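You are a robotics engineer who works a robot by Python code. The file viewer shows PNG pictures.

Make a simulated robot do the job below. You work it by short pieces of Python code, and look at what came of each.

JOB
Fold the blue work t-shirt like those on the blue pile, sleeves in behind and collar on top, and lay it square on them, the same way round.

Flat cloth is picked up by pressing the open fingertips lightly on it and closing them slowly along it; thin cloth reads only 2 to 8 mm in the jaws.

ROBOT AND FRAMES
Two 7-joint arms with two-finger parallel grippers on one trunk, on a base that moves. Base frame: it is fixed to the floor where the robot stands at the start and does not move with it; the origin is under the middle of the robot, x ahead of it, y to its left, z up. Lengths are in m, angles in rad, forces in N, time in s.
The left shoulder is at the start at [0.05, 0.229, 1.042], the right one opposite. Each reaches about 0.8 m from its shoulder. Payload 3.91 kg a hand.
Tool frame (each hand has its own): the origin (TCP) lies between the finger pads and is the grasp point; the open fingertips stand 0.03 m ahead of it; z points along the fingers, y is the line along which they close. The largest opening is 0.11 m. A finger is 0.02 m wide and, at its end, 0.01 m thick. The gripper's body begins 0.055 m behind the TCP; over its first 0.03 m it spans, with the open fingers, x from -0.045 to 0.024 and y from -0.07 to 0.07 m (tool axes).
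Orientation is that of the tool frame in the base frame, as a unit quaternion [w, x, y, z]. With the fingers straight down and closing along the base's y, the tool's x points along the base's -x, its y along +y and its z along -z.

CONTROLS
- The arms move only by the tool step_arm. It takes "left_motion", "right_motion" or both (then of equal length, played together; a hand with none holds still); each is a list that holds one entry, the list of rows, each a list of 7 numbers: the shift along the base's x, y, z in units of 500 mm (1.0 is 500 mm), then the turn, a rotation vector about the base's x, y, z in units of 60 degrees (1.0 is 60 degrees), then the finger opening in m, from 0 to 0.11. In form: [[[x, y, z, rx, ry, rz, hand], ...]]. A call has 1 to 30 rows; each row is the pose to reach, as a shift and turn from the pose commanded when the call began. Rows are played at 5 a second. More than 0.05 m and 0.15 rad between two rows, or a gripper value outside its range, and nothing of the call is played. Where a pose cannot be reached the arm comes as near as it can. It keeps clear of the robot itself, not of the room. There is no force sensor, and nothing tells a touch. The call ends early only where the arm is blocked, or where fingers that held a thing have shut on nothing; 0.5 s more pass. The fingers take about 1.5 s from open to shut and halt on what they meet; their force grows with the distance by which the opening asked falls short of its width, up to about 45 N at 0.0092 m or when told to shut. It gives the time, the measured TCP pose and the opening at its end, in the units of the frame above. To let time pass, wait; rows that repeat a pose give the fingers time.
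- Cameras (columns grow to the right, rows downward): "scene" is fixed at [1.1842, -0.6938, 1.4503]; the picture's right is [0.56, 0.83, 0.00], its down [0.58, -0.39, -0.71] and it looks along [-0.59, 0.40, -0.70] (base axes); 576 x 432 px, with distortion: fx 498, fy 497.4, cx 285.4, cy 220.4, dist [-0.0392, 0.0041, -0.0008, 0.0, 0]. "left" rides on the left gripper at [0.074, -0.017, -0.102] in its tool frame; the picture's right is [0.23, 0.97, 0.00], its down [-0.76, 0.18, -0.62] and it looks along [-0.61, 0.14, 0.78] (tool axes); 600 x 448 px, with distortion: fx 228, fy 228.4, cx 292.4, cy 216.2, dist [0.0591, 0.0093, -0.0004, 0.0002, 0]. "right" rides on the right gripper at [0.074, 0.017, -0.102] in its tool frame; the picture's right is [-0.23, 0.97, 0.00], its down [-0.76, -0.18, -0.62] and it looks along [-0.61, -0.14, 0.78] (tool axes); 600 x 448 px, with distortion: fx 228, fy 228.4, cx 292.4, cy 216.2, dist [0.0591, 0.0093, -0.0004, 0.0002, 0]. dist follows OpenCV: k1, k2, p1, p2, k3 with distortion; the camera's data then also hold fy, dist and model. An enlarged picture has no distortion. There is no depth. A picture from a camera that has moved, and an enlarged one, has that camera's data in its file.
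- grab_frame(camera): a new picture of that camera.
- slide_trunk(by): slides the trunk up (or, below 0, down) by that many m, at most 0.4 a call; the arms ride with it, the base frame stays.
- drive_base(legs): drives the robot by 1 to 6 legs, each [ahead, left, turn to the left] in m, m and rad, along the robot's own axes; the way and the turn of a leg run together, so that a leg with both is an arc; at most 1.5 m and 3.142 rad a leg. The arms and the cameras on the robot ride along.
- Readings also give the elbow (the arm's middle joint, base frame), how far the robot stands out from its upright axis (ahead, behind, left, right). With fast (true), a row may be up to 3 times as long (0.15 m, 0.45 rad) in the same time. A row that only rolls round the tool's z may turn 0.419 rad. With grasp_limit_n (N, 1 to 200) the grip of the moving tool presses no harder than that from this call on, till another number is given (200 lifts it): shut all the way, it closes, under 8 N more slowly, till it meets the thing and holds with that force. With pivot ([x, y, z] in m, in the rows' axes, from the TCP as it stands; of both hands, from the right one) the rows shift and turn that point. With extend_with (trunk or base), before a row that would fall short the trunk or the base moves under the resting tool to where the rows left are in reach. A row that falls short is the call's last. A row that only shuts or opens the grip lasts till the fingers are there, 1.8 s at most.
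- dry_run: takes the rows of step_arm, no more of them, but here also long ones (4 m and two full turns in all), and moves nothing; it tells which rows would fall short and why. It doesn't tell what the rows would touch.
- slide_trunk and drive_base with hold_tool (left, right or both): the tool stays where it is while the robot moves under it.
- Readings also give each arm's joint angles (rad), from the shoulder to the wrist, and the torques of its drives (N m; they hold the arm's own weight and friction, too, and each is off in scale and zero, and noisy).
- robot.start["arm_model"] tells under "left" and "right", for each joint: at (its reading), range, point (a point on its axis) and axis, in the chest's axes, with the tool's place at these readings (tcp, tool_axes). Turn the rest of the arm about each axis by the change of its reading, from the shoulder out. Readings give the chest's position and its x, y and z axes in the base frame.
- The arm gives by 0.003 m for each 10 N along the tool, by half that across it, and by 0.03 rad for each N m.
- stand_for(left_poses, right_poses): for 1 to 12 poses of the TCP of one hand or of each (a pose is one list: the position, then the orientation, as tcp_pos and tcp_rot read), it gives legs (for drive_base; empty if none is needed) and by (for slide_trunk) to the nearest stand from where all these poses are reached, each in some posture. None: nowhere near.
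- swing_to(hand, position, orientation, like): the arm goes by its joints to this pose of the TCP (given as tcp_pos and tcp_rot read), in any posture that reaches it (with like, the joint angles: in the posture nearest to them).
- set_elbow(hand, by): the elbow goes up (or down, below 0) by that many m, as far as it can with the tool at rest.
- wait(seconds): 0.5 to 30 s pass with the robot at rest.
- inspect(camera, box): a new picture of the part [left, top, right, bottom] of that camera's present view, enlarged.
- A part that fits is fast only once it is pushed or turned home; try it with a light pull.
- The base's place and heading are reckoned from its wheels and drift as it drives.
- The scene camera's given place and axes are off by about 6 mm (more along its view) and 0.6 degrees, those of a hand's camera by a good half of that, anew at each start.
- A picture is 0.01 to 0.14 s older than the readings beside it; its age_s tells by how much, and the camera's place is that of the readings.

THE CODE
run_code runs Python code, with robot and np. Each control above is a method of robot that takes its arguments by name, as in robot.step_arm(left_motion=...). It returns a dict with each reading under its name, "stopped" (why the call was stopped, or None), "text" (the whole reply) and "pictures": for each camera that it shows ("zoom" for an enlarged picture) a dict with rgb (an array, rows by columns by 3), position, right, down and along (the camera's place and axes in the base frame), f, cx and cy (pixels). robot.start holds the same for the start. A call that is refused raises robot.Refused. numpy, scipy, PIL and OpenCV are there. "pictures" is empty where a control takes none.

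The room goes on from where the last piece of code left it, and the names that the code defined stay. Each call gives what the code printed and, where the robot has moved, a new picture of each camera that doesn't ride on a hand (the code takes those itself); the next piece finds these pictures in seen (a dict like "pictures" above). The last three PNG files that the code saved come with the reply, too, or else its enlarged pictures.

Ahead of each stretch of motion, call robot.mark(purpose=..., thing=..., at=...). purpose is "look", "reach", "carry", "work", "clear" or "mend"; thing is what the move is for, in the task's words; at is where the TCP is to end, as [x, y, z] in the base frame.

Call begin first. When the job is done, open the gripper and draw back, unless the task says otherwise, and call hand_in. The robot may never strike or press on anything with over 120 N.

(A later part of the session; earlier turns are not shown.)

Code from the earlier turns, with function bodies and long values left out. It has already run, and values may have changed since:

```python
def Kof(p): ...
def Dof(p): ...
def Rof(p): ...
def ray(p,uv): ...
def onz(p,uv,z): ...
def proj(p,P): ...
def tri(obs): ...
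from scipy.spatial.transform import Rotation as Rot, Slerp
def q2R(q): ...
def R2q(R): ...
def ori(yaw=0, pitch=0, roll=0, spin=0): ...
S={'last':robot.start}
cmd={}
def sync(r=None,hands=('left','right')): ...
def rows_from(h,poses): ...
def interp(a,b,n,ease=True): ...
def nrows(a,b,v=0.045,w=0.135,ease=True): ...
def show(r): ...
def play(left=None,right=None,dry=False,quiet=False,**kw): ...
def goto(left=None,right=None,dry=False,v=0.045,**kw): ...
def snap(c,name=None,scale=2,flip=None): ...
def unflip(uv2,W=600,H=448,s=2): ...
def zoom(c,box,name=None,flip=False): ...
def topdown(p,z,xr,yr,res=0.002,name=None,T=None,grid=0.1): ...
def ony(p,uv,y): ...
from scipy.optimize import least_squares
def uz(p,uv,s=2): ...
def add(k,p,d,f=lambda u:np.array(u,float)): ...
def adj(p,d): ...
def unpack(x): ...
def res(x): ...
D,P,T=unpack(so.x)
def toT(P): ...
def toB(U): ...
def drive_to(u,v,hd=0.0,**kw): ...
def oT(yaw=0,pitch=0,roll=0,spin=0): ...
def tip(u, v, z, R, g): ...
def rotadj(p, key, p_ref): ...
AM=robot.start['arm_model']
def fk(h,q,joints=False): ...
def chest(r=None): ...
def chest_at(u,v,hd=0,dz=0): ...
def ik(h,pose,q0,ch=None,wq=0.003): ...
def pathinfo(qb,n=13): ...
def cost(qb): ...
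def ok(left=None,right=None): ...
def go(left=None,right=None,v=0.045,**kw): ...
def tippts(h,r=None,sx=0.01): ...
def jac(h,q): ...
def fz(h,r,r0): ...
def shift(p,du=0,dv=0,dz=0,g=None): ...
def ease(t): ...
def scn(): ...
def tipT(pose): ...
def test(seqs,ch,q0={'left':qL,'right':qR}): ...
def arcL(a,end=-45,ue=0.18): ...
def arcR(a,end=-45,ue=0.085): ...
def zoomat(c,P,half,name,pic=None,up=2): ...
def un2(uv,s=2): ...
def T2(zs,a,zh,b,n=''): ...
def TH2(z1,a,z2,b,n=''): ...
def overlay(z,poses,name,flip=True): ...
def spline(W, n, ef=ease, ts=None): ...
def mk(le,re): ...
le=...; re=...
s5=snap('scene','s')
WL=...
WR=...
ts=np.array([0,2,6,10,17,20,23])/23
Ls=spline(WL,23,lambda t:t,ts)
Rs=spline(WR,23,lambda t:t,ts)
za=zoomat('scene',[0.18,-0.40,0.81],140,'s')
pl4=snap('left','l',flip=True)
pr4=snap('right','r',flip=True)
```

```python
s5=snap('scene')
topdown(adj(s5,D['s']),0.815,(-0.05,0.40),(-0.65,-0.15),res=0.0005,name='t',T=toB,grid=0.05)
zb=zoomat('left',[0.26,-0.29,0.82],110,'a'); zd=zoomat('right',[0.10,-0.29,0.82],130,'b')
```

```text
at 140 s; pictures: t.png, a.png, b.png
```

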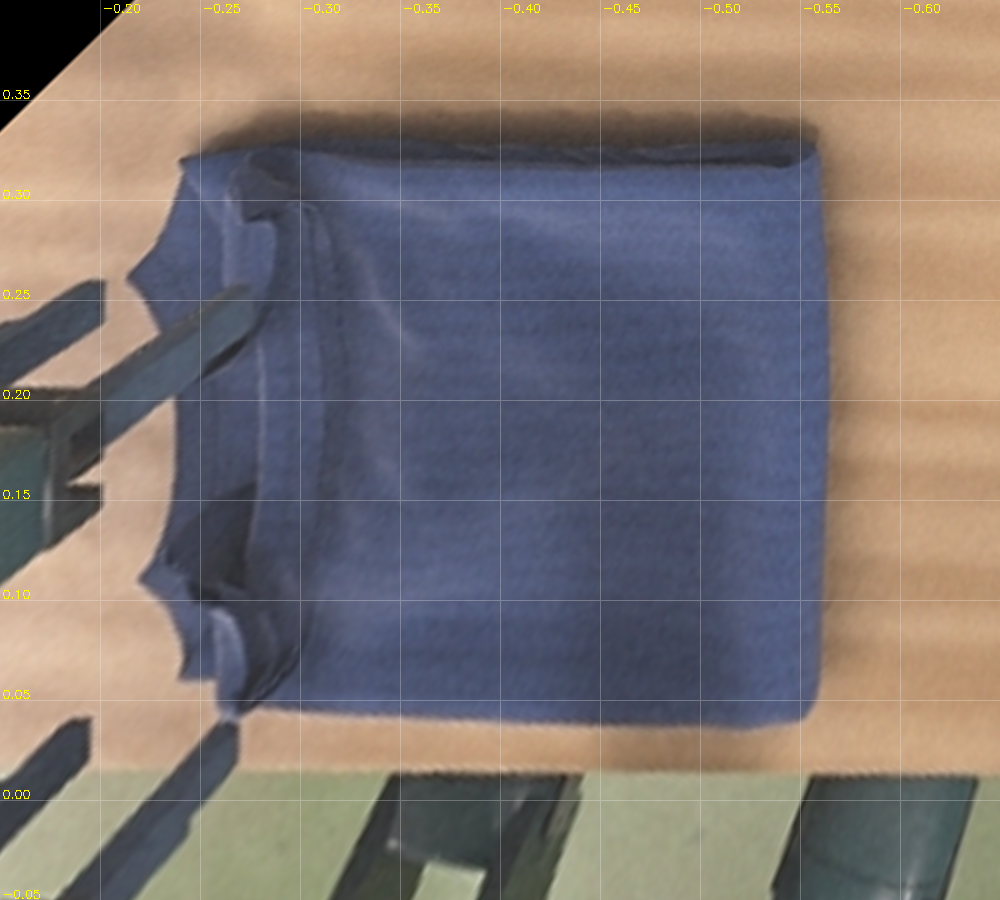

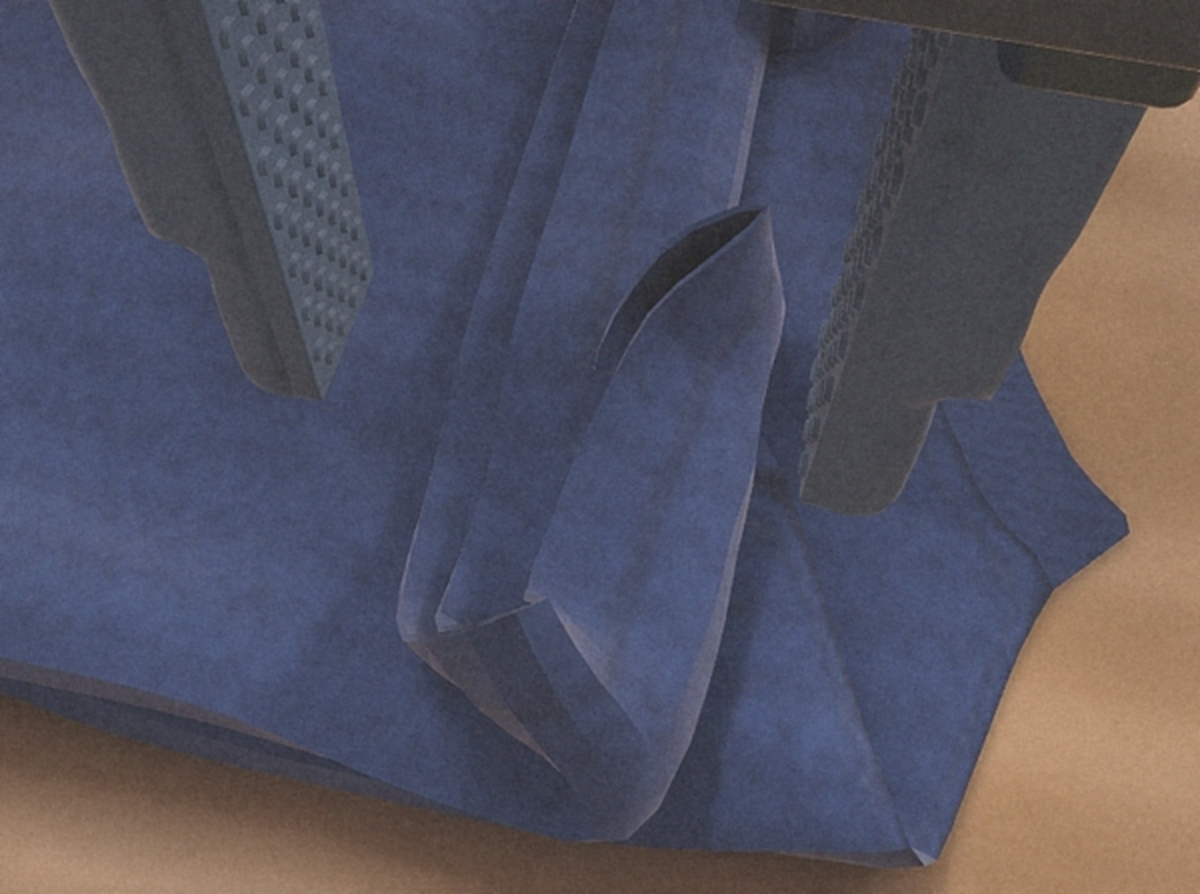

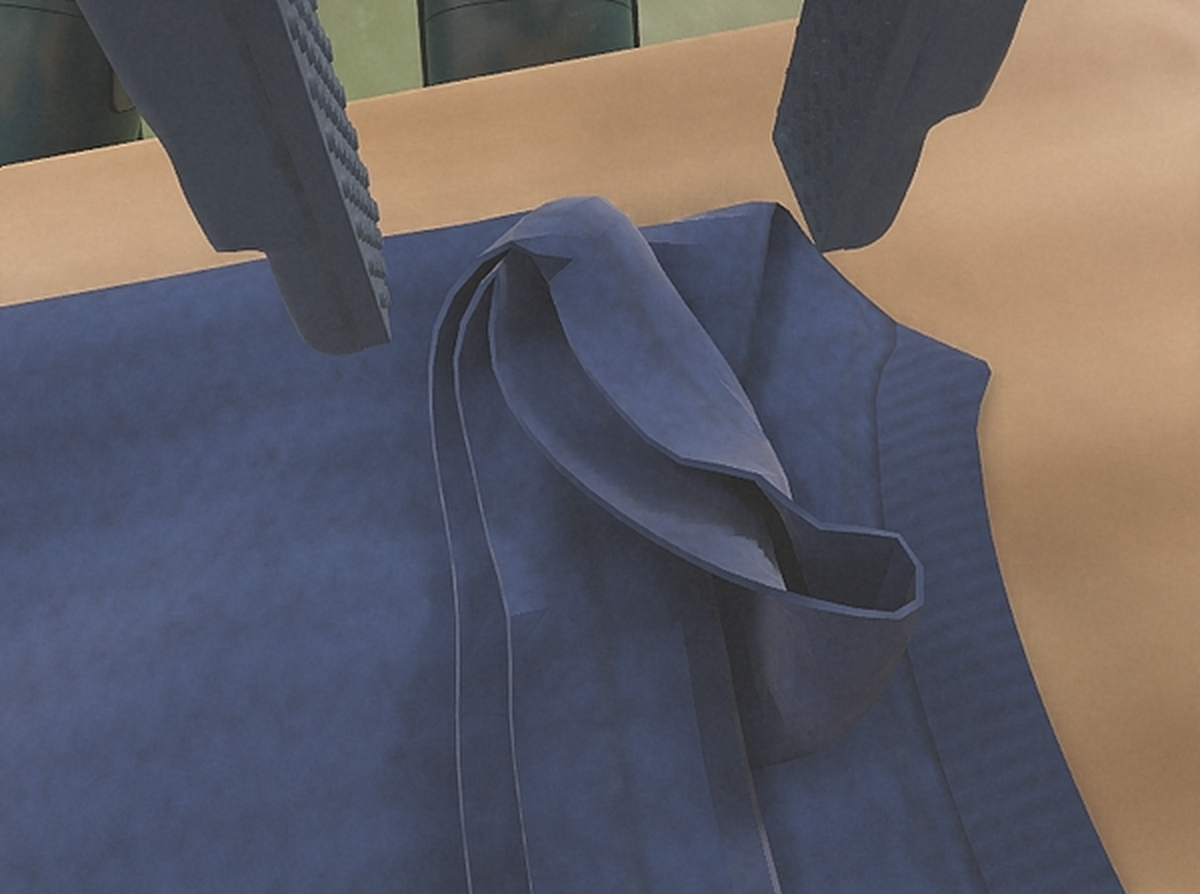

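```python
T2(za,(945,562),zb,(403,640),'far lower ply corner')
T2(za,(995,519),zb,(548,600),'far kink')
T2(za,(912,380),zb,(765,208),'far flap corner')
T2(za,(1047,583),zb,(628,838),'far hook fold')
T2(za,(1110,551),zb,(935,863),'far shoulder')
T2(za,(1060,431),zb,(1127,520),'far neck tip')
T2(za,(655,163),zd,(510,247),'near corner')
T2(za,(820,243),zd,(920,590),'near flap corner')
T2(za,(695,268),zd,(510,615),'near upper ply kink')
T2(za,(726,168),zd,(778,203),'near shoulder')
T2(za,(827,219),zd,(989,366),'near neck tip')
for z in (0.82,0.83):
    print(z,toT(onz(zd,[uz(zd,(432,400)),uz(zd,(456,620)),uz(zd,(466,880))],z)).round(3).tolist())
    print('  scene',toT(onz(za,[un2((632,210)),un2((685,290)),un2((740,385)),un2((870,520))],z)).round(3).tolist())
    print('  left',toT(onz(zb,[uz(zb,(420,520)),uz(zb,(470,320)),uz(zb,(570,20))],z)).round(3).tolist())
```

```text
far lower ply corner [ 0.301  -0.3101  0.8226] 0.0026
far kink [ 0.2972 -0.289   0.8367] 0.0042
far flap corner [ 0.225  -0.2701  0.8401] 0.0041
far hook fold [ 0.3184 -0.272   0.8115] 0.0038
far shoulder [ 0.3089 -0.2264  0.799 ] 0.004
far neck tip [ 0.2484 -0.1986  0.8016] 0.0044
near corner [ 0.0742 -0.2978  0.8486] 0.0021
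near flap corner [ 0.1351 -0.2465  0.8295] 0.0016
near upper ply kink [ 0.1253 -0.3079  0.8296] 0.0026
near shoulder [ 0.057  -0.2386  0.8131] 0.0026
near neck tip [ 0.0941 -0.2029  0.7962] 0.0026
0.82 [[0.083, -0.317, 0.82], [0.12, -0.318, 0.82], [0.153, -0.322, 0.82]]
  scene [[0.074, -0.303, 0.82], [0.13, -0.311, 0.82], [0.189, -0.324, 0.82], [0.273, -0.321, 0.82]]
  left [[0.279, -0.315, 0.82], [0.241, -0.317, 0.82], [0.162, -0.317, 0.82]]
0.83 [[0.087, -0.316, 0.83], [0.122, -0.317, 0.83], [0.153, -0.321, 0.83]]
  scene [[0.083, -0.311, 0.83], [0.138, -0.319, 0.83], [0.197, -0.332, 0.83], [0.279, -0.329, 0.83]]
  left [[0.283, -0.312, 0.83], [0.247, -0.315, 0.83], [0.172, -0.315, 0.83]]
at 140 s; pictures: none, as the robot has not moved
```

```python
uL,uR=0.276,0.091
WL=[[*tipT(cmd['left']),0,0,0,180,0.056],[uL,-0.340,0.858,0,0,3,180,0.016],[uL,-0.344,0.8125,0,0,4,180,0.014]]
WR=[[*tipT(cmd['right']),0,0,0,-180,0.056],[uR,-0.340,0.862,0,0,3,-180,0.016],[uR,-0.344,0.8155,0,0,4,-180,0.014]]
Ls=spline(WL,9); Rs=spline(WR,9)
robot.mark(purpose='mend',thing='curled hem of the blue t-shirt: hold and spread it flat',at=[float(x) for x in Ls[-1][0]])
assert ok(Ls,Rs)
r0=S['last']; r=play(Ls,Rs); print([round(fz(h,r,r0),1) for h in('left','right')]); r0=r
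r=play([shift(cmd['left'],dz=-0.006)],[shift(cmd['right'],dz=-0.006)]); print([round(fz(h,r,r0),1) for h in('left','right')])
zb=zoomat('left',[uL,-0.32,0.82],120,'a'); zd=zoomat('right',[uR,-0.32,0.82],120,'b')
```

```text
stopped: None t 141.8 base [0.4029, -0.1013, -0.411] chest [0.4046, -0.1011, 1.0403]
  left [0.9184, -0.1703, 0.8428] [-0.035, 0.995, -0.098, 0.004] w 0.0146 err [-0.0002  0.0004  0.0004] q [1.773, 0.511, -1.885, 1.557, -1.414, 1.428, 1.215] elb [0.8478, 0.104, 1.0901]
  right [0.7371, -0.1339, 0.8448] [-0.033, 0.995, -0.097, 0.001] w 0.0142 err [-0.0001  0.0009 -0.0006] q [1.716, -0.014, -1.712, 1.763, -1.447, 1.337, 1.541] elb [0.6509, -0.4308, 1.0819]
[np.float64(-0.2), np.float64(0.0)]
stopped: None t 142.4 base [0.4029, -0.1013, -0.411] chest [0.4044, -0.1011, 1.0404]
  left [0.9182, -0.1703, 0.838] [-0.034, 0.995, -0.098, 0.005] w 0.0146 err [-0.0004  0.0004  0.0016] q [1.765, 0.511, -1.888, 1.557, -1.421, 1.417, 1.216] elb [0.8481, 0.1037, 1.0882]
  right [0.7368, -0.1337, 0.8401] [-0.033, 0.995, -0.097, 0.001] w 0.0142 err [-0.0004  0.0011  0.0007] q [1.709, -0.016, -1.723, 1.763, -1.456, 1.328, 1.543] elb [0.6511, -0.431, 1.0801]
[np.float64(2.7), np.float64(0.1)]
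at 142 s; pictures: scene, a.png, b.png
```

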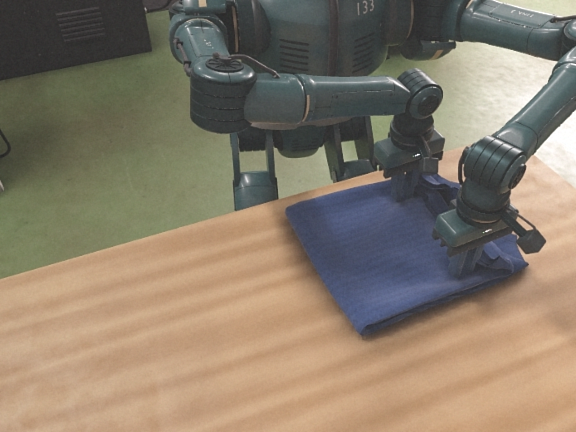

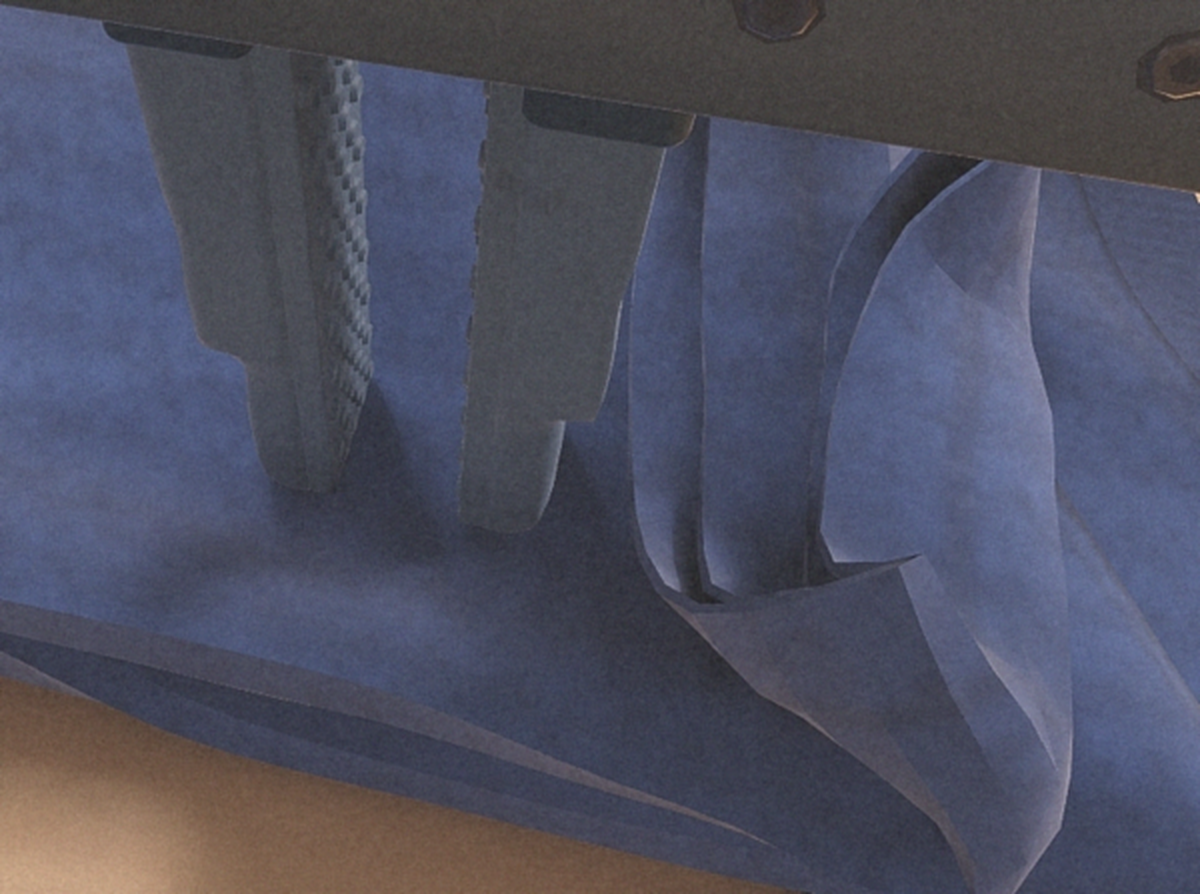

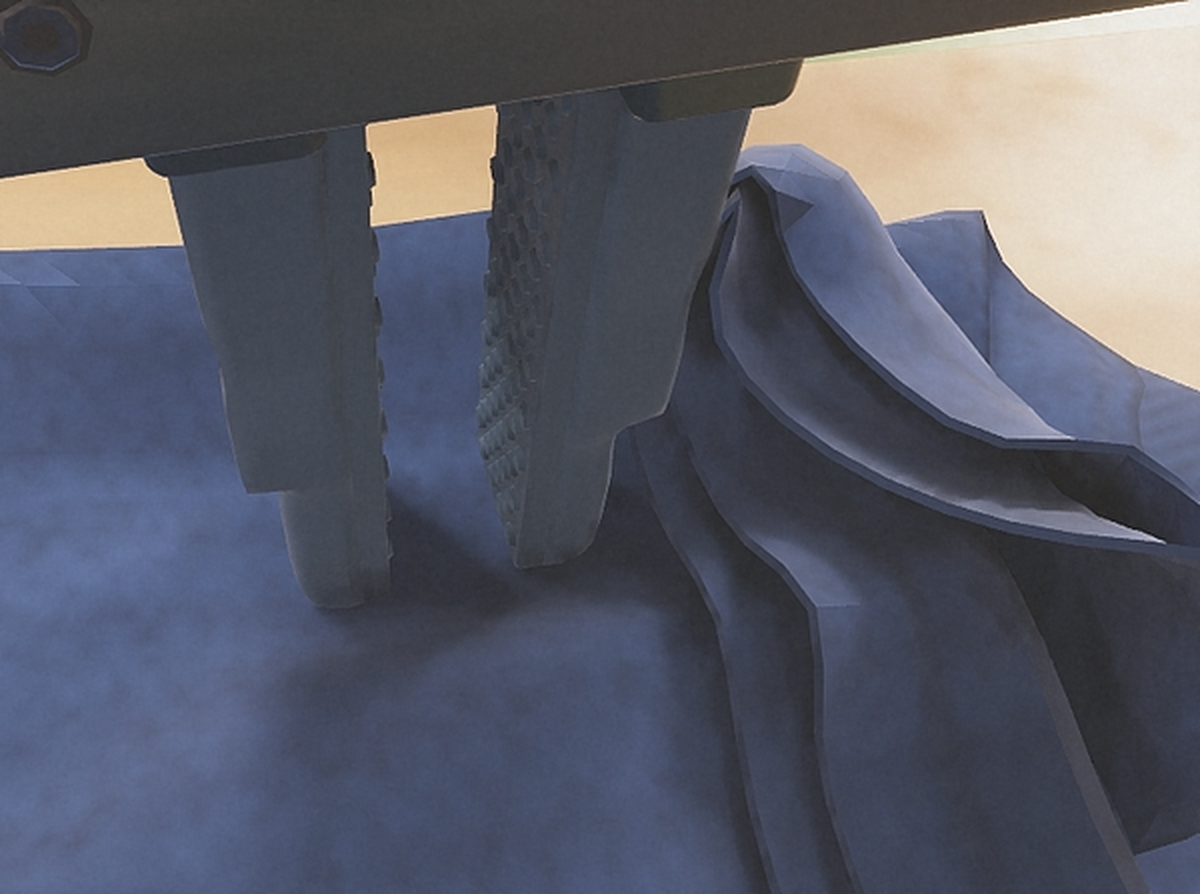

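```python
def spreadpose(u,vh,zh,w,dh,spin):
    a=np.arcsin(dh/(w+0.01))
    return tip(u,vh+0.5*w*np.cos(a),zh+0.5*w*np.sin(a),oT(0,0,np.degrees(a),spin),w)
n=13; ws=[0.014]+[0.014+0.096*i/n for i in range(1,n+1)]
dh=[np.interp(w,[0.014,0.05,0.11],[0.0017,0.0045,0.0045]) for w in ws]
Ls=[spreadpose(uL,-0.351,0.8045,w,d_,180) for w,d_ in zip(ws,dh)]; Rs=[spreadpose(uR,-0.351,0.806,w,d_,-180) for w,d_ in zip(ws,dh)]
assert ok(Ls,Rs)
r=play(Ls,Rs); print([round(fz(h,r,r0),1) for h in('left','right')])
za=zoomat('scene',[0.18,-0.36,0.81],130,'s'); pl4=snap('left','l',flip=True); pr4=snap('right','r',flip=True)
```

```text
stopped: None t 145.7 base [0.4029, -0.1013, -0.411] chest [0.4043, -0.1012, 1.0403]
  left [0.9279, -0.1235, 0.8378] [-0.018, 0.995, -0.099, 0.002] w 0.1099 err [-0.0002 -0.0008  0.0013] q [1.773, 0.67, -1.89, 1.651, -1.44, 1.4, 1.155] elb [0.842, 0.1529, 1.085]
  right [0.7461, -0.0869, 0.8389] [-0.018, 0.995, -0.096, 0.002] w 0.1099 err [-0.0005 -0.0001  0.0009] q [1.707, -0.188, -1.716, 1.604, -1.44, 1.363, 1.553] elb [0.664, -0.3791, 1.0782]
[np.float64(3.1), np.float64(2.6)]
at 146 s; pictures: scene, s.png, l.png, r.png
```

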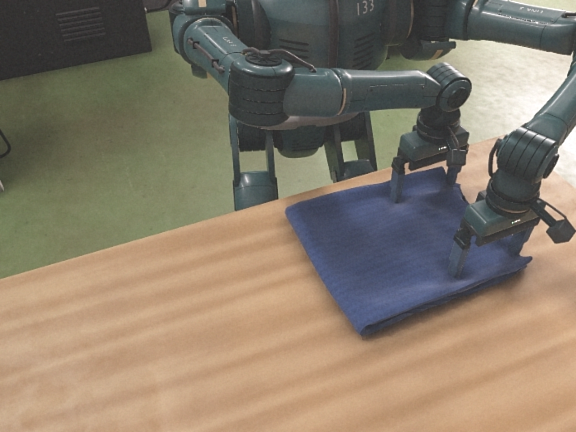

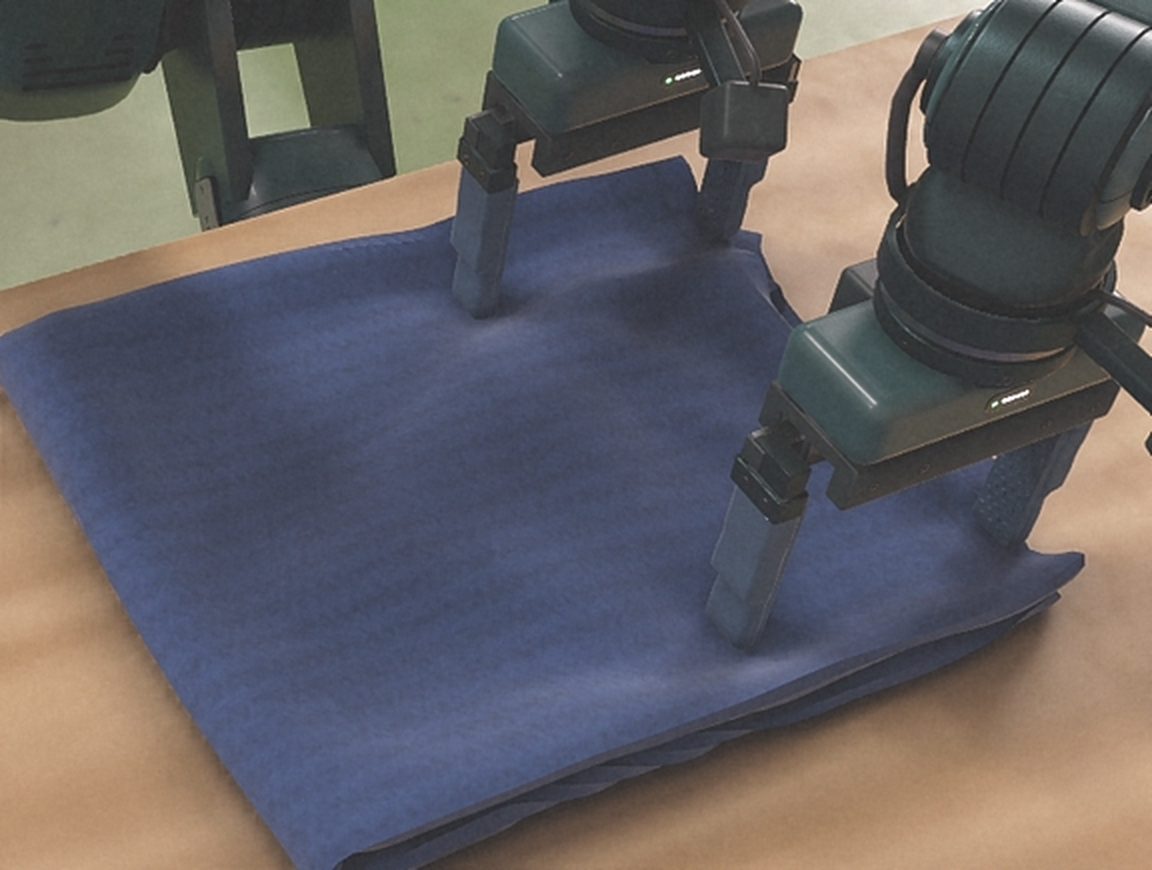

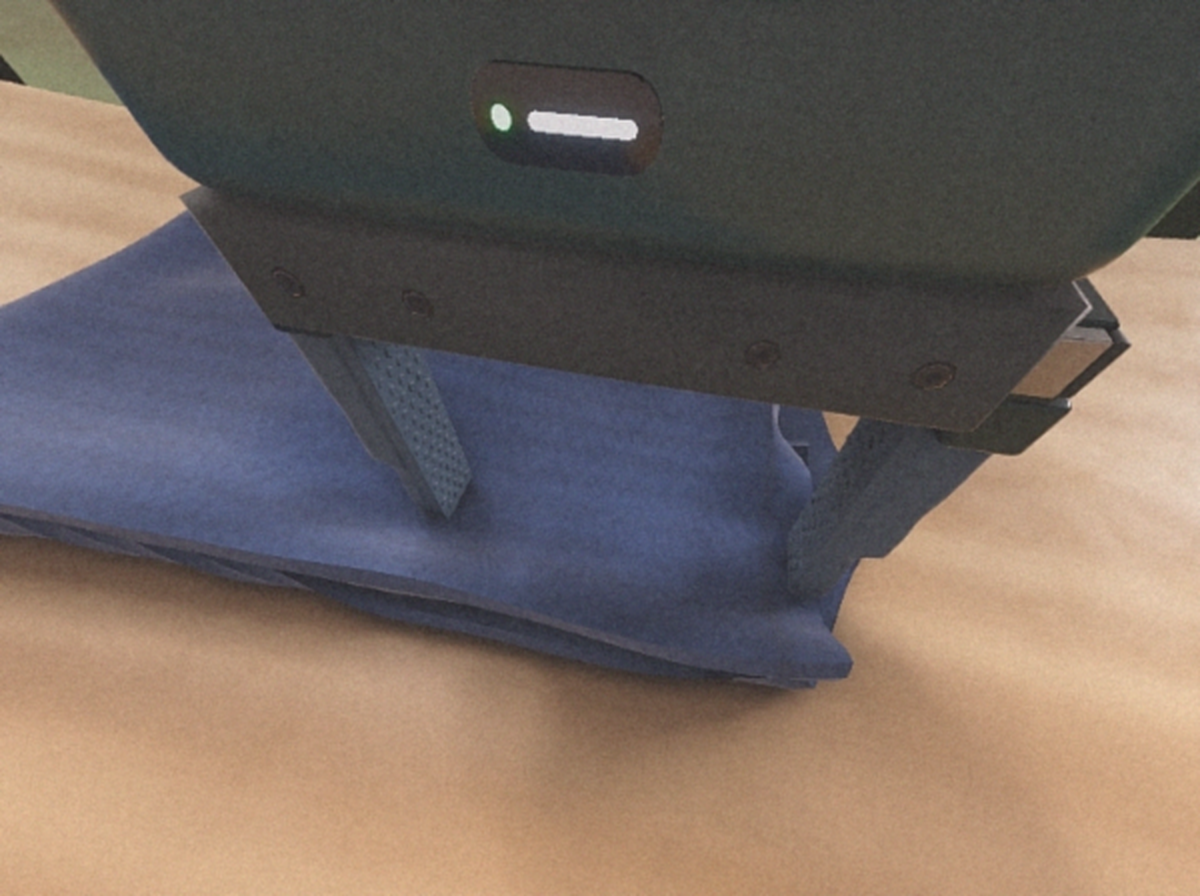

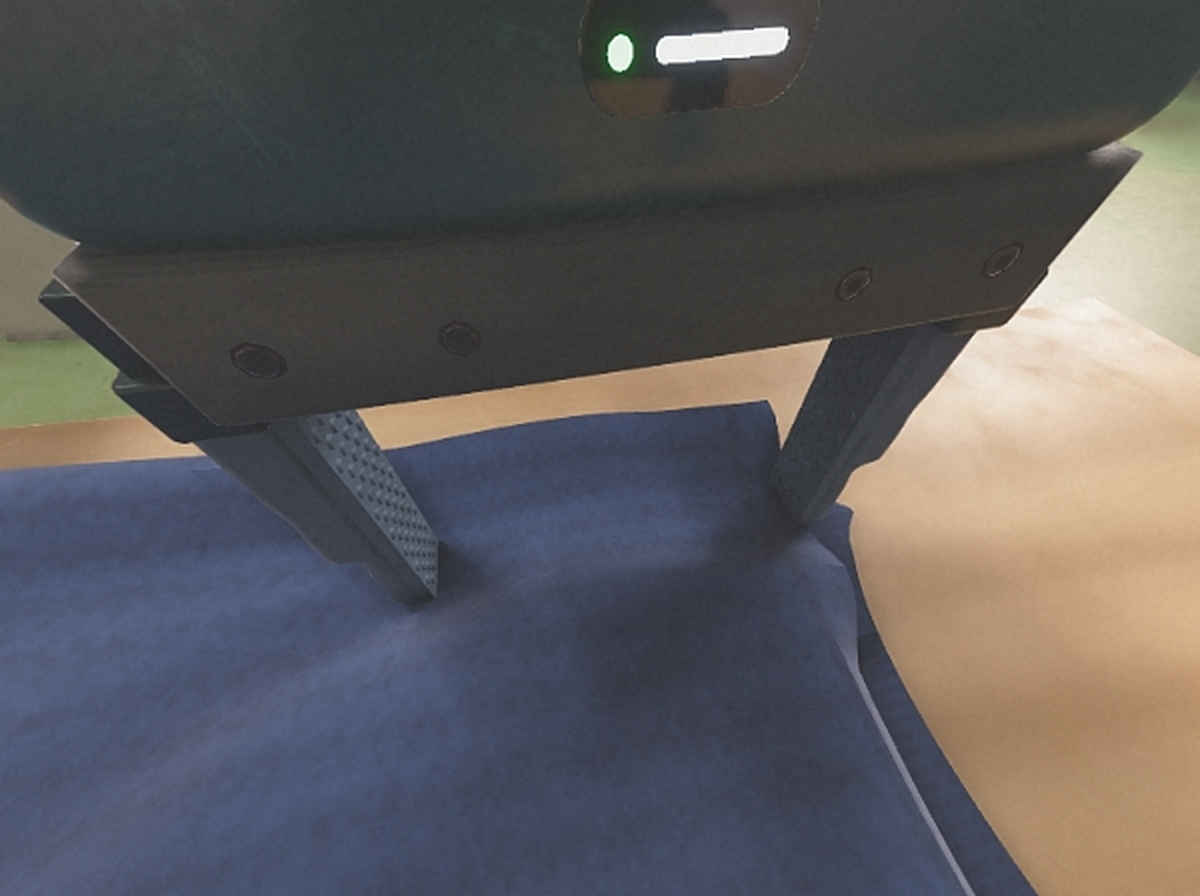

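```python
s5=snap('scene')
topdown(adj(s5,D['s']),0.812,(-0.05,0.40),(-0.65,-0.15),res=0.0005,name='t',T=toB,grid=0.05)
topdown(pl4,0.812,(0.1,0.40),(-0.5,-0.15),res=0.0005,name='a',T=toB,grid=0.05)
topdown(pr4,0.812,(-0.05,0.25),(-0.5,-0.15),res=0.0005,name='b',T=toB,grid=0.05)
r=S['last']; qL=np.array(r['left_joint angles']); qR=np.array(r['right_joint angles'])
print(tipT(cmd['left']),tipT(cmd['right']),r['robot x, y, heading'],r['time_s'])
C0=np.array([0.18,-0.39])
def rotpose(p0,a,C):
    Rz=Rot.from_euler('z',a,degrees=True); c0=toB([*C0,0]); c1=toB([*C,0])
    return (c1+Rz.apply(p0[0]-c0),Rz*p0[1],p0[2])
def rotpath(Cf,n=18,ang=90):
    Ls=[];Rs=[]
    for i in range(1,n+1):
        t=ease(i/n); a=ang*t
        C=np.array([C0[0]+(Cf[0]-C0[0])*t**3,C0[1]+(Cf[1]-C0[1])*t])
        Ls.append(rotpose(cmd['left'],a,C)); Rs.append(rotpose(cmd['right'],a,C))
    return Ls,Rs
for Cf in [(0.105,-0.48),(0.105,-0.52)]:
    Ls,Rs=rotpath(Cf); print(Cf,ok(Ls,Rs))
    test({'left':[(i,Ls[i]) for i in(4,8,12,17)],'right':[(i,Rs[i]) for i in(4,8,12,17)]},chest(),{'left':qL,'right':qR})
```

```text
[ 0.276      -0.29603869  0.8065625 ] [ 0.091      -0.29603869  0.8080625 ] [0.4029, -0.1013, -0.411] 145.7
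(0.105, -0.48) True
   left 4 err 0.0000 [ 1.8   0.74 -1.91  1.82 -1.45  1.39  1.6 ] margin 0.62 j6
   left 8 err 0.0000 [ 1.83  0.76 -1.93  2.04 -1.45  1.36  2.23] margin 0.47 j4
   left 12 err 0.0001 [ 1.85  0.64 -1.91  2.25 -1.46  1.31  2.99] margin 0.02 j7
   left 17 err 0.0002 [ 2.63 -0.15 -2.42  2.34 -0.53  0.39  2.99] margin 0.01 j7
   right 4 err 0.0000 [ 1.71 -0.   -1.72  1.86 -1.47  1.35  1.27] margin 0.40 j2
   right 8 err 0.0000 [ 1.72  0.25 -1.74  2.1  -1.49  1.36  0.83] margin 0.41 j4
   right 12 err 0.0000 [ 1.73  0.53 -1.77  2.27 -1.5   1.38  0.29] margin 0.24 j4
   right 17 err 0.0000 [ 1.75  0.76 -1.8   2.38 -1.52  1.41 -0.19] margin 0.14 j4
(0.105, -0.52) True
   left 4 err 0.0000 [ 1.8   0.71 -1.91  1.8  -1.44  1.39  1.61] margin 0.62 j6
   left 8 err 0.0000 [ 1.83  0.69 -1.92  2.01 -1.44  1.35  2.26] margin 0.50 j4
   left 12 err 0.0002 [ 2.    0.46 -2.06  2.18 -1.35  1.14  2.99] margin 0.01 j7
   left 17 err 0.0002 [ 2.6  -0.23 -2.36  2.22 -0.46  0.45  2.99] margin 0.01 j7
   right 4 err 0.0000 [ 1.71  0.02 -1.72  1.88 -1.47  1.35  1.27] margin 0.43 j2
   right 8 err 0.0000 [ 1.72  0.32 -1.75  2.14 -1.49  1.36  0.8 ] margin 0.37 j4
   right 12 err 0.0000 [ 1.74  0.65 -1.79  2.31 -1.51  1.39  0.2 ] margin 0.21 j4
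   right 17 err 0.0000 [ 1.76  0.92 -1.82  2.39 -1.53  1.43 -0.33] margin 0.12 j4
at 146 s; pictures: scene, t.png, a.png, b.png
```

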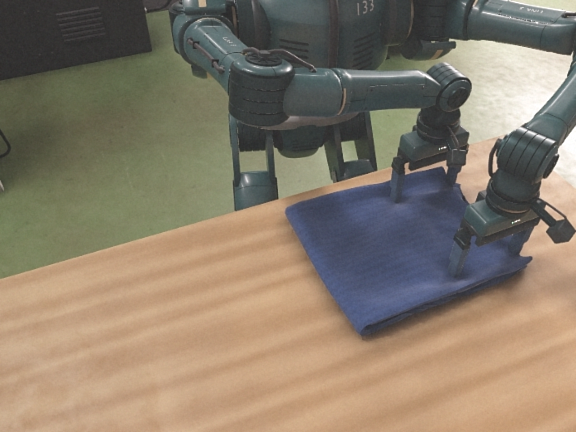

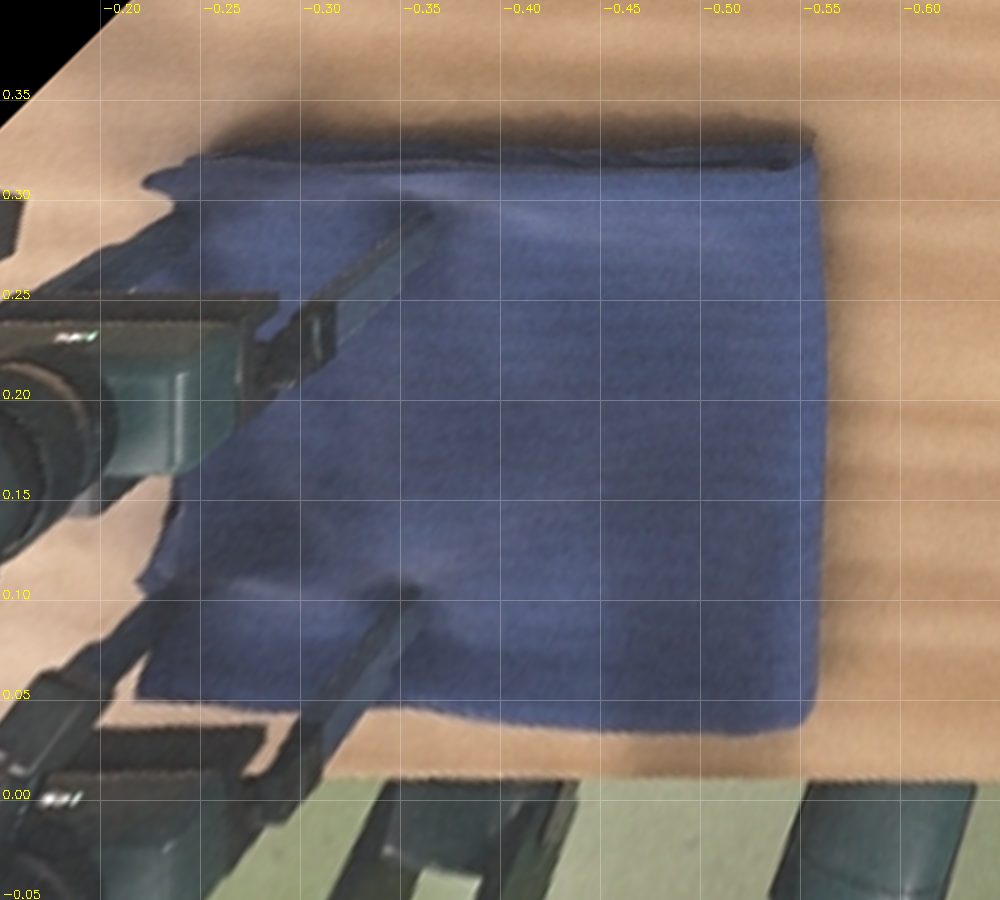

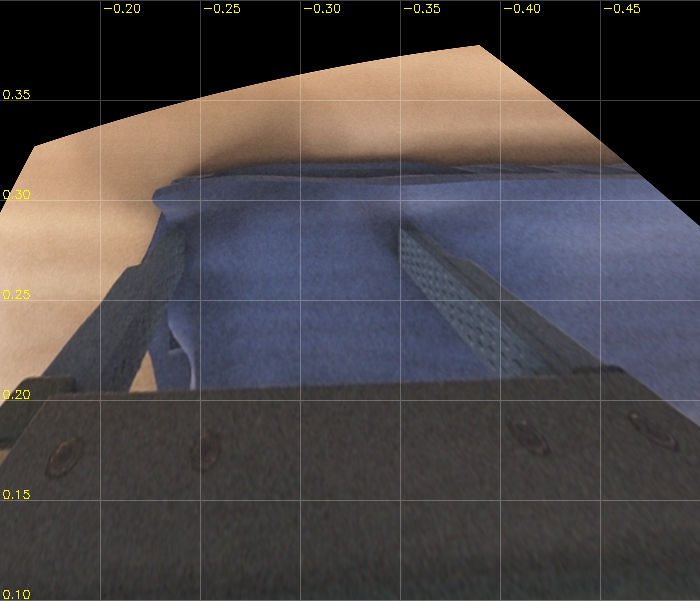

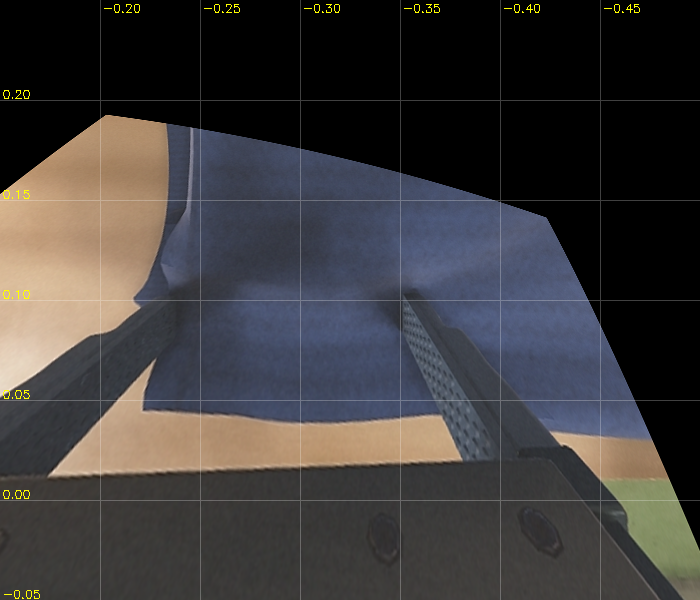

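```python
def trace(h,q,W,ch,n=6,lab=''):
    rg=np.array(AM[h]['range']); worst=0; mm=9
    W=np.array(W,float)
    for k in range(len(W)-1):
        for i in range(1,n+1):
            w=W[k]+(W[k+1]-W[k])*i/n
            q,e=ik(h,tip(w[0],w[1],w[2],oT(*w[3:7]),0),q,ch); worst=max(worst,e)
        m=np.minimum(q-rg[:,0],rg[:,1]-q); print('   ',h,lab,k+1,'err %.4f'%worst,q.round(2),'margin %.2f j%d'%(m.min(),m.argmin()+1))
    return q
vf=-0.45
for sL,sR in[(270,-90),(270,-270),(90,-90)]:
    print('spins',sL,sR)
    for h,s0,s1,q,dv in(('left',270,sL,np.array([2.6,0.0,-2.4,2.3,-0.55,0.45,2.95]),0.11),('right',-90,sR,np.array([1.75,0.76,-1.8,2.38,-1.52,1.41,-0.19]),-0.11)):
        if (sL,sR)!=(270,-90) and s0==s1: continue
        q=trace(h,q,[[-0.27,vf+dv,0.88,0,0,0,s0],[-0.15,vf+dv,0.86,0,35,0,s1],[-0.01,vf+dv,0.80,0,80,0,s1],[0.0,vf+dv,0.90,0,45,0,s1],[0.0,vf+dv,1.0,0,15,0,s1]],chest_at(-0.55,vf,0,0),lab='grip')
        q=trace(h,q,[[0.0,vf+dv,1.2,0,15,0,s1],[-0.15,vf+dv,1.2,0,10,0,s1]],chest_at(-0.55,vf,0,0.2),lab='hang')
        q=trace(h,q,[[0.07,vf+dv,1.2,0,10,0,s1],[0.12,vf+dv,1.13,0,5,0,s1],[0.28,vf+dv,1.02,0,-5,0,s1],[0.37,vf+dv,0.875,0,-10,0,s1]],chest_at(-0.20,vf,0,0.12),lab='lay')
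```

```text
spins 270 -90
    left grip 1 err 0.0568 [ 2.66  0.18 -2.56  2.24 -1.27  0.56  2.99] margin 0.01 j3
    left grip 2 err 0.0912 [ 1.26  0.7  -1.57  2.06 -2.85  1.32  2.99] margin 0.01 j5
    left grip 3 err 0.0912 [ 1.37  0.61 -1.3   1.99 -2.42  1.57  2.84] margin 0.17 j7
    left grip 4 err 0.0912 [ 1.64  0.38 -1.11  1.42 -1.82  1.92  2.52] margin 0.09 j6
    left hang 1 err 0.0000 [ 1.68  0.55 -1.1   1.94 -1.45  2.    2.98] margin 0.01 j6
    left lay 1 err 0.0002 [ 2.42  0.65 -1.8   2.11 -0.93  1.49  2.94] margin 0.06 j7
    left lay 2 err 0.0002 [ 2.02  0.44 -1.97  1.51 -1.08  1.46  2.52] margin 0.48 j7
    left lay 3 err 0.0002 [ 1.63  0.16 -2.03  0.82 -1.11  1.43  2.15] margin 0.53 j3
    right grip 1 err 0.0000 [ 1.87  0.65 -1.86  2.42 -2.1   1.46  0.27] margin 0.10 j4
    right grip 2 err 0.0266 [ 1.83  0.09 -2.56  2.   -2.85  1.59  1.  ] margin 0.01 j3
    right grip 3 err 0.0266 [ 2.37  0.29 -2.47  1.99 -2.03  0.77  0.32] margin 0.09 j3
    right grip 4 err 0.0266 [ 2.31  0.35 -2.15  1.42 -1.05  1.28 -0.71] margin 0.42 j3
    right hang 1 err 0.0000 [ 2.54  0.52 -2.11  1.94 -0.95  1.29 -0.43] margin 0.43 j1
    right lay 1 err 0.0000 [ 2.64  0.58 -2.04  2.11 -0.8   1.34 -0.33] margin 0.32 j1
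    right lay 2 err 0.0000 [ 2.16  0.36 -2.19  1.51 -0.91  1.33 -0.7 ] margin 0.38 j3
    right lay 3 err 0.0000 [ 1.69  0.11 -2.22  0.82 -0.92  1.36 -1.03] margin 0.34 j3
spins 270 -270
    right grip 1 err 0.0001 [ 1.07  0.59 -1.1   2.42 -2.4   1.98  2.99] margin 0.01 j7
    right grip 2 err 0.0912 [ 1.26  0.7  -1.57  2.06 -2.85  1.32  2.99] margin 0.01 j5
    right grip 3 err 0.0912 [ 1.37  0.62 -1.3   1.99 -2.42  1.57  2.84] margin 0.17 j7
    right grip 4 err 0.0912 [ 1.64  0.38 -1.11  1.42 -1.82  1.92  2.52] margin 0.09 j6
    right hang 1 err 0.0000 [ 1.68  0.55 -1.1   1.94 -1.45  2.    2.98] margin 0.01 j6
    right lay 1 err 0.0002 [ 2.43  0.65 -1.8   2.11 -0.93  1.49  2.94] margin 0.06 j7
    right lay 2 err 0.0002 [ 2.02  0.44 -1.97  1.51 -1.08  1.46  2.52] margin 0.48 j7
    right lay 3 err 0.0002 [ 1.63  0.16 -2.03  0.82 -1.11  1.43  2.15] margin 0.53 j3
spins 90 -90
    left grip 1 err 0.0001 [ 2.62  0.1  -2.56  2.42 -2.04  0.64  0.75] margin 0.01 j3
    left grip 2 err 0.0266 [ 1.83  0.09 -2.56  2.   -2.85  1.59  1.  ] margin 0.01 j3
    left grip 3 err 0.0266 [ 2.37  0.3  -2.47  1.99 -2.03  0.77  0.32] margin 0.09 j3
    left grip 4 err 0.0266 [ 2.31  0.35 -2.15  1.42 -1.05  1.28 -0.71] margin 0.42 j3
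    left hang 1 err 0.0000 [ 2.54  0.52 -2.11  1.94 -0.95  1.29 -0.43] margin 0.43 j1
    left lay 1 err 0.0000 [ 2.64  0.58 -2.04  2.11 -0.8   1.34 -0.33] margin 0.32 j1
    left lay 2 err 0.0000 [ 2.16  0.37 -2.19  1.51 -0.91  1.33 -0.7 ] margin 0.38 j3
    left lay 3 err 0.0000 [ 1.69  0.11 -2.22  0.82 -0.92  1.36 -1.03] margin 0.34 j3
at 146 s; pictures: none, as the robot has not moved
```

```python
rg=np.array(AM['right']['range'])
def ikbest(h,pose,q0,ch):
    # reach the pose, keeping the joints as far from their ends as the elbow's freedom allows
    c,Rc=ch; p=Rc.T@(pose[0]-c); Rt=Rc.T@pose[1].as_matrix()
    def f(q):
        a,b=fk(h,q); m=np.minimum(q-rg[:,0],rg[:,1]-q)
        return np.r_[a-p,0.2*Rot.from_matrix(b@Rt.T).as_rotvec(),0.004*np.maximum(0.6-m,0),0.0003*(q-q0)]
    s=least_squares(f,np.clip(q0,rg[:,0]+0.02,rg[:,1]-0.02),bounds=(rg[:,0]+0.01,rg[:,1]-0.01)); return s.x,np.linalg.norm(s.fun[:6])
q0=np.array([1.7,0.6,-1.8,1.8,-1.9,1.0,0.0])
for pitch in(60,70,80):
  for toe in(10,20):
    for ub_ in(-0.58,-0.68):
      for dz in(0,-0.15):
        q,e=ikbest('right',tip(-0.01,vf-0.11,0.80,oT(toe,pitch,0,-90),0),q0,chest_at(ub_,vf,0,dz)); m=np.minimum(q-rg[:,0],rg[:,1]-q)
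        print(pitch,toe,ub_,dz,'err %.4f'%e,q.round(2),'margin %.2f j%d'%(m.min(),m.argmin()+1))
```

```text
60 10 -0.58 0 err 0.0088 [ 1.81  0.53 -2.28  1.97 -2.85  1.    0.41] margin 0.01 j5
60 10 -0.58 -0.15 err 0.0000 [ 1.98  0.71 -1.98  2.08 -2.47  1.04  0.01] margin 0.39 j5
60 10 -0.68 0 err 0.0001 [ 1.55  0.53 -1.97  1.57 -2.81  0.78  0.06] margin 0.05 j5
60 10 -0.68 -0.15 err 0.0000 [ 1.91  0.57 -1.98  1.66 -2.37  0.81 -0.17] margin 0.50 j5
60 20 -0.58 0 err 0.0010 [ 0.62  0.65 -0.84  1.97 -2.85  0.99 -0.86] margin 0.01 j5
60 20 -0.58 -0.15 err 0.0000 [ 1.77  0.85 -1.74  2.07 -2.43  0.93 -0.33] margin 0.43 j5
60 20 -0.68 0 err 0.0001 [ 1.06  0.61 -1.24  1.55 -2.69  0.72 -0.72] margin 0.17 j5
60 20 -0.68 -0.15 err 0.0000 [ 1.85  0.65 -1.9   1.64 -2.27  0.65 -0.45] margin 0.59 j5
70 10 -0.58 0 err 0.0341 [ 1.96  0.22 -2.56  1.97 -2.85  1.14  0.83] margin 0.01 j3
70 10 -0.58 -0.15 err 0.0001 [ 1.88  0.73 -1.98  2.14 -2.79  1.11  0.16] margin 0.07 j5
70 10 -0.68 0 err 0.0284 [ 1.88  0.2  -2.56  1.57 -2.85  0.81  0.74] margin 0.01 j3
70 10 -0.68 -0.15 err 0.0001 [ 1.83  0.6  -1.97  1.74 -2.73  0.85  0.06] margin 0.13 j5
70 20 -0.58 0 err 0.0031 [ 0.12 -0.25  0.03  1.97 -2.85  0.97 -2.1 ] margin 0.01 j5
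70 20 -0.58 -0.15 err 0.0001 [ 1.13  0.83 -1.12  2.13 -2.73  1.04 -0.55] margin 0.13 j5
70 20 -0.68 0 err 0.0001 [ 0.48  0.18 -0.35  1.57 -2.83  0.74 -1.54] margin 0.03 j5
70 20 -0.68 -0.15 err 0.0001 [ 1.32  0.7  -1.28  1.72 -2.63  0.79 -0.62] margin 0.23 j5
80 10 -0.58 0 err 0.0552 [ 1.9   0.13 -2.56  1.94 -2.85  1.36  0.91] margin 0.01 j3
80 10 -0.58 -0.15 err 0.0223 [ 2.32  0.29 -2.56  2.15 -2.85  1.14  0.86] margin 0.01 j3
80 10 -0.68 0 err 0.0527 [ 1.83  0.13 -2.56  1.55 -2.85  1.    0.81] margin 0.01 j3
80 10 -0.68 -0.15 err 0.0226 [ 2.02  0.47 -2.26  1.75 -2.85  0.87  0.43] margin 0.01 j5
80 20 -0.58 0 err 0.0001 [ 0.05 -0.06 -0.1   1.94 -2.76  0.65 -1.98] margin 0.11 j5
80 20 -0.58 -0.15 err 0.0062 [ 0.39  0.14 -0.22  2.15 -2.85  1.08 -1.53] margin 0.01 j5
80 20 -0.68 0 err 0.0001 [ 0.37  0.   -0.14  1.54 -2.7   0.54 -1.94] margin 0.16 j5
80 20 -0.68 -0.15 err 0.0001 [ 0.69  0.31 -0.44  1.75 -2.83  0.85 -1.3 ] margin 0.04 j5
at 146 s; pictures: none, as the robot has not moved
```

```python
uL,uR=0.290,0.075
WL=[[*tipT(cmd['left']),0,0,2.15,180,0.11],[0.279,-0.293,0.832,0,0,1,180,0.10],[uL,-0.278,0.832,0,0,-0.9,180,0.064],[uL,-0.277,0.812,0,0,-0.9,180,0.062]]
WR=[[*tipT(cmd['right']),0,0,2.15,-180,0.11],[0.088,-0.293,0.834,0,0,1,-180,0.10],[uR,-0.278,0.834,0,0,-0.9,-180,0.064],[uR,-0.277,0.813,0,0,-0.9,-180,0.062]]
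ts=np.array([0,3,7,10])/10
Ls=spline(WL,10,lambda t:t,ts); Rs=spline(WR,10,lambda t:t,ts)
Ls.append(tip(uL,-0.277,0.8008,oT(0,0,-0.9,180),0.062)); Rs.append(tip(uR,-0.277,0.802,oT(0,0,-0.9,-180),0.062))
robot.mark(purpose='reach',thing='shoulders of the folded blue t-shirt',at=[float(x) for x in Ls[-1][0]])
assert ok(Ls,Rs)
r=play(Ls,Rs); print([round(fz(h,r,r0),1) for h in('left','right')])
zb=zoomat('left',[uL,-0.277,0.81],150,'a'); zd=zoomat('right',[uR,-0.277,0.81],150,'b')
```

```text
stopped: None t 148.4 base [0.4029, -0.1013, -0.411] chest [0.404, -0.1011, 1.0416]
  left [0.9456, -0.1052, 0.8345] [0.008, 0.995, -0.099, 0.004] w 0.0612 err [-0.0003 -0.0001  0.0037] q [1.761, 0.738, -1.894, 1.634, -1.44, 1.353, 1.072] elb [0.838, 0.173, 1.0811]
  right [0.7342, -0.063, 0.835] [0.007, 0.995, -0.097, 0.002] w 0.0612 err [-0.0008  0.0004  0.003 ] q [1.716, -0.286, -1.731, 1.555, -1.429, 1.389, 1.602] elb [0.667, -0.3479, 1.0809]
[np.float64(6.2), np.float64(8.9)]
at 148 s; pictures: scene, a.png, b.png
```

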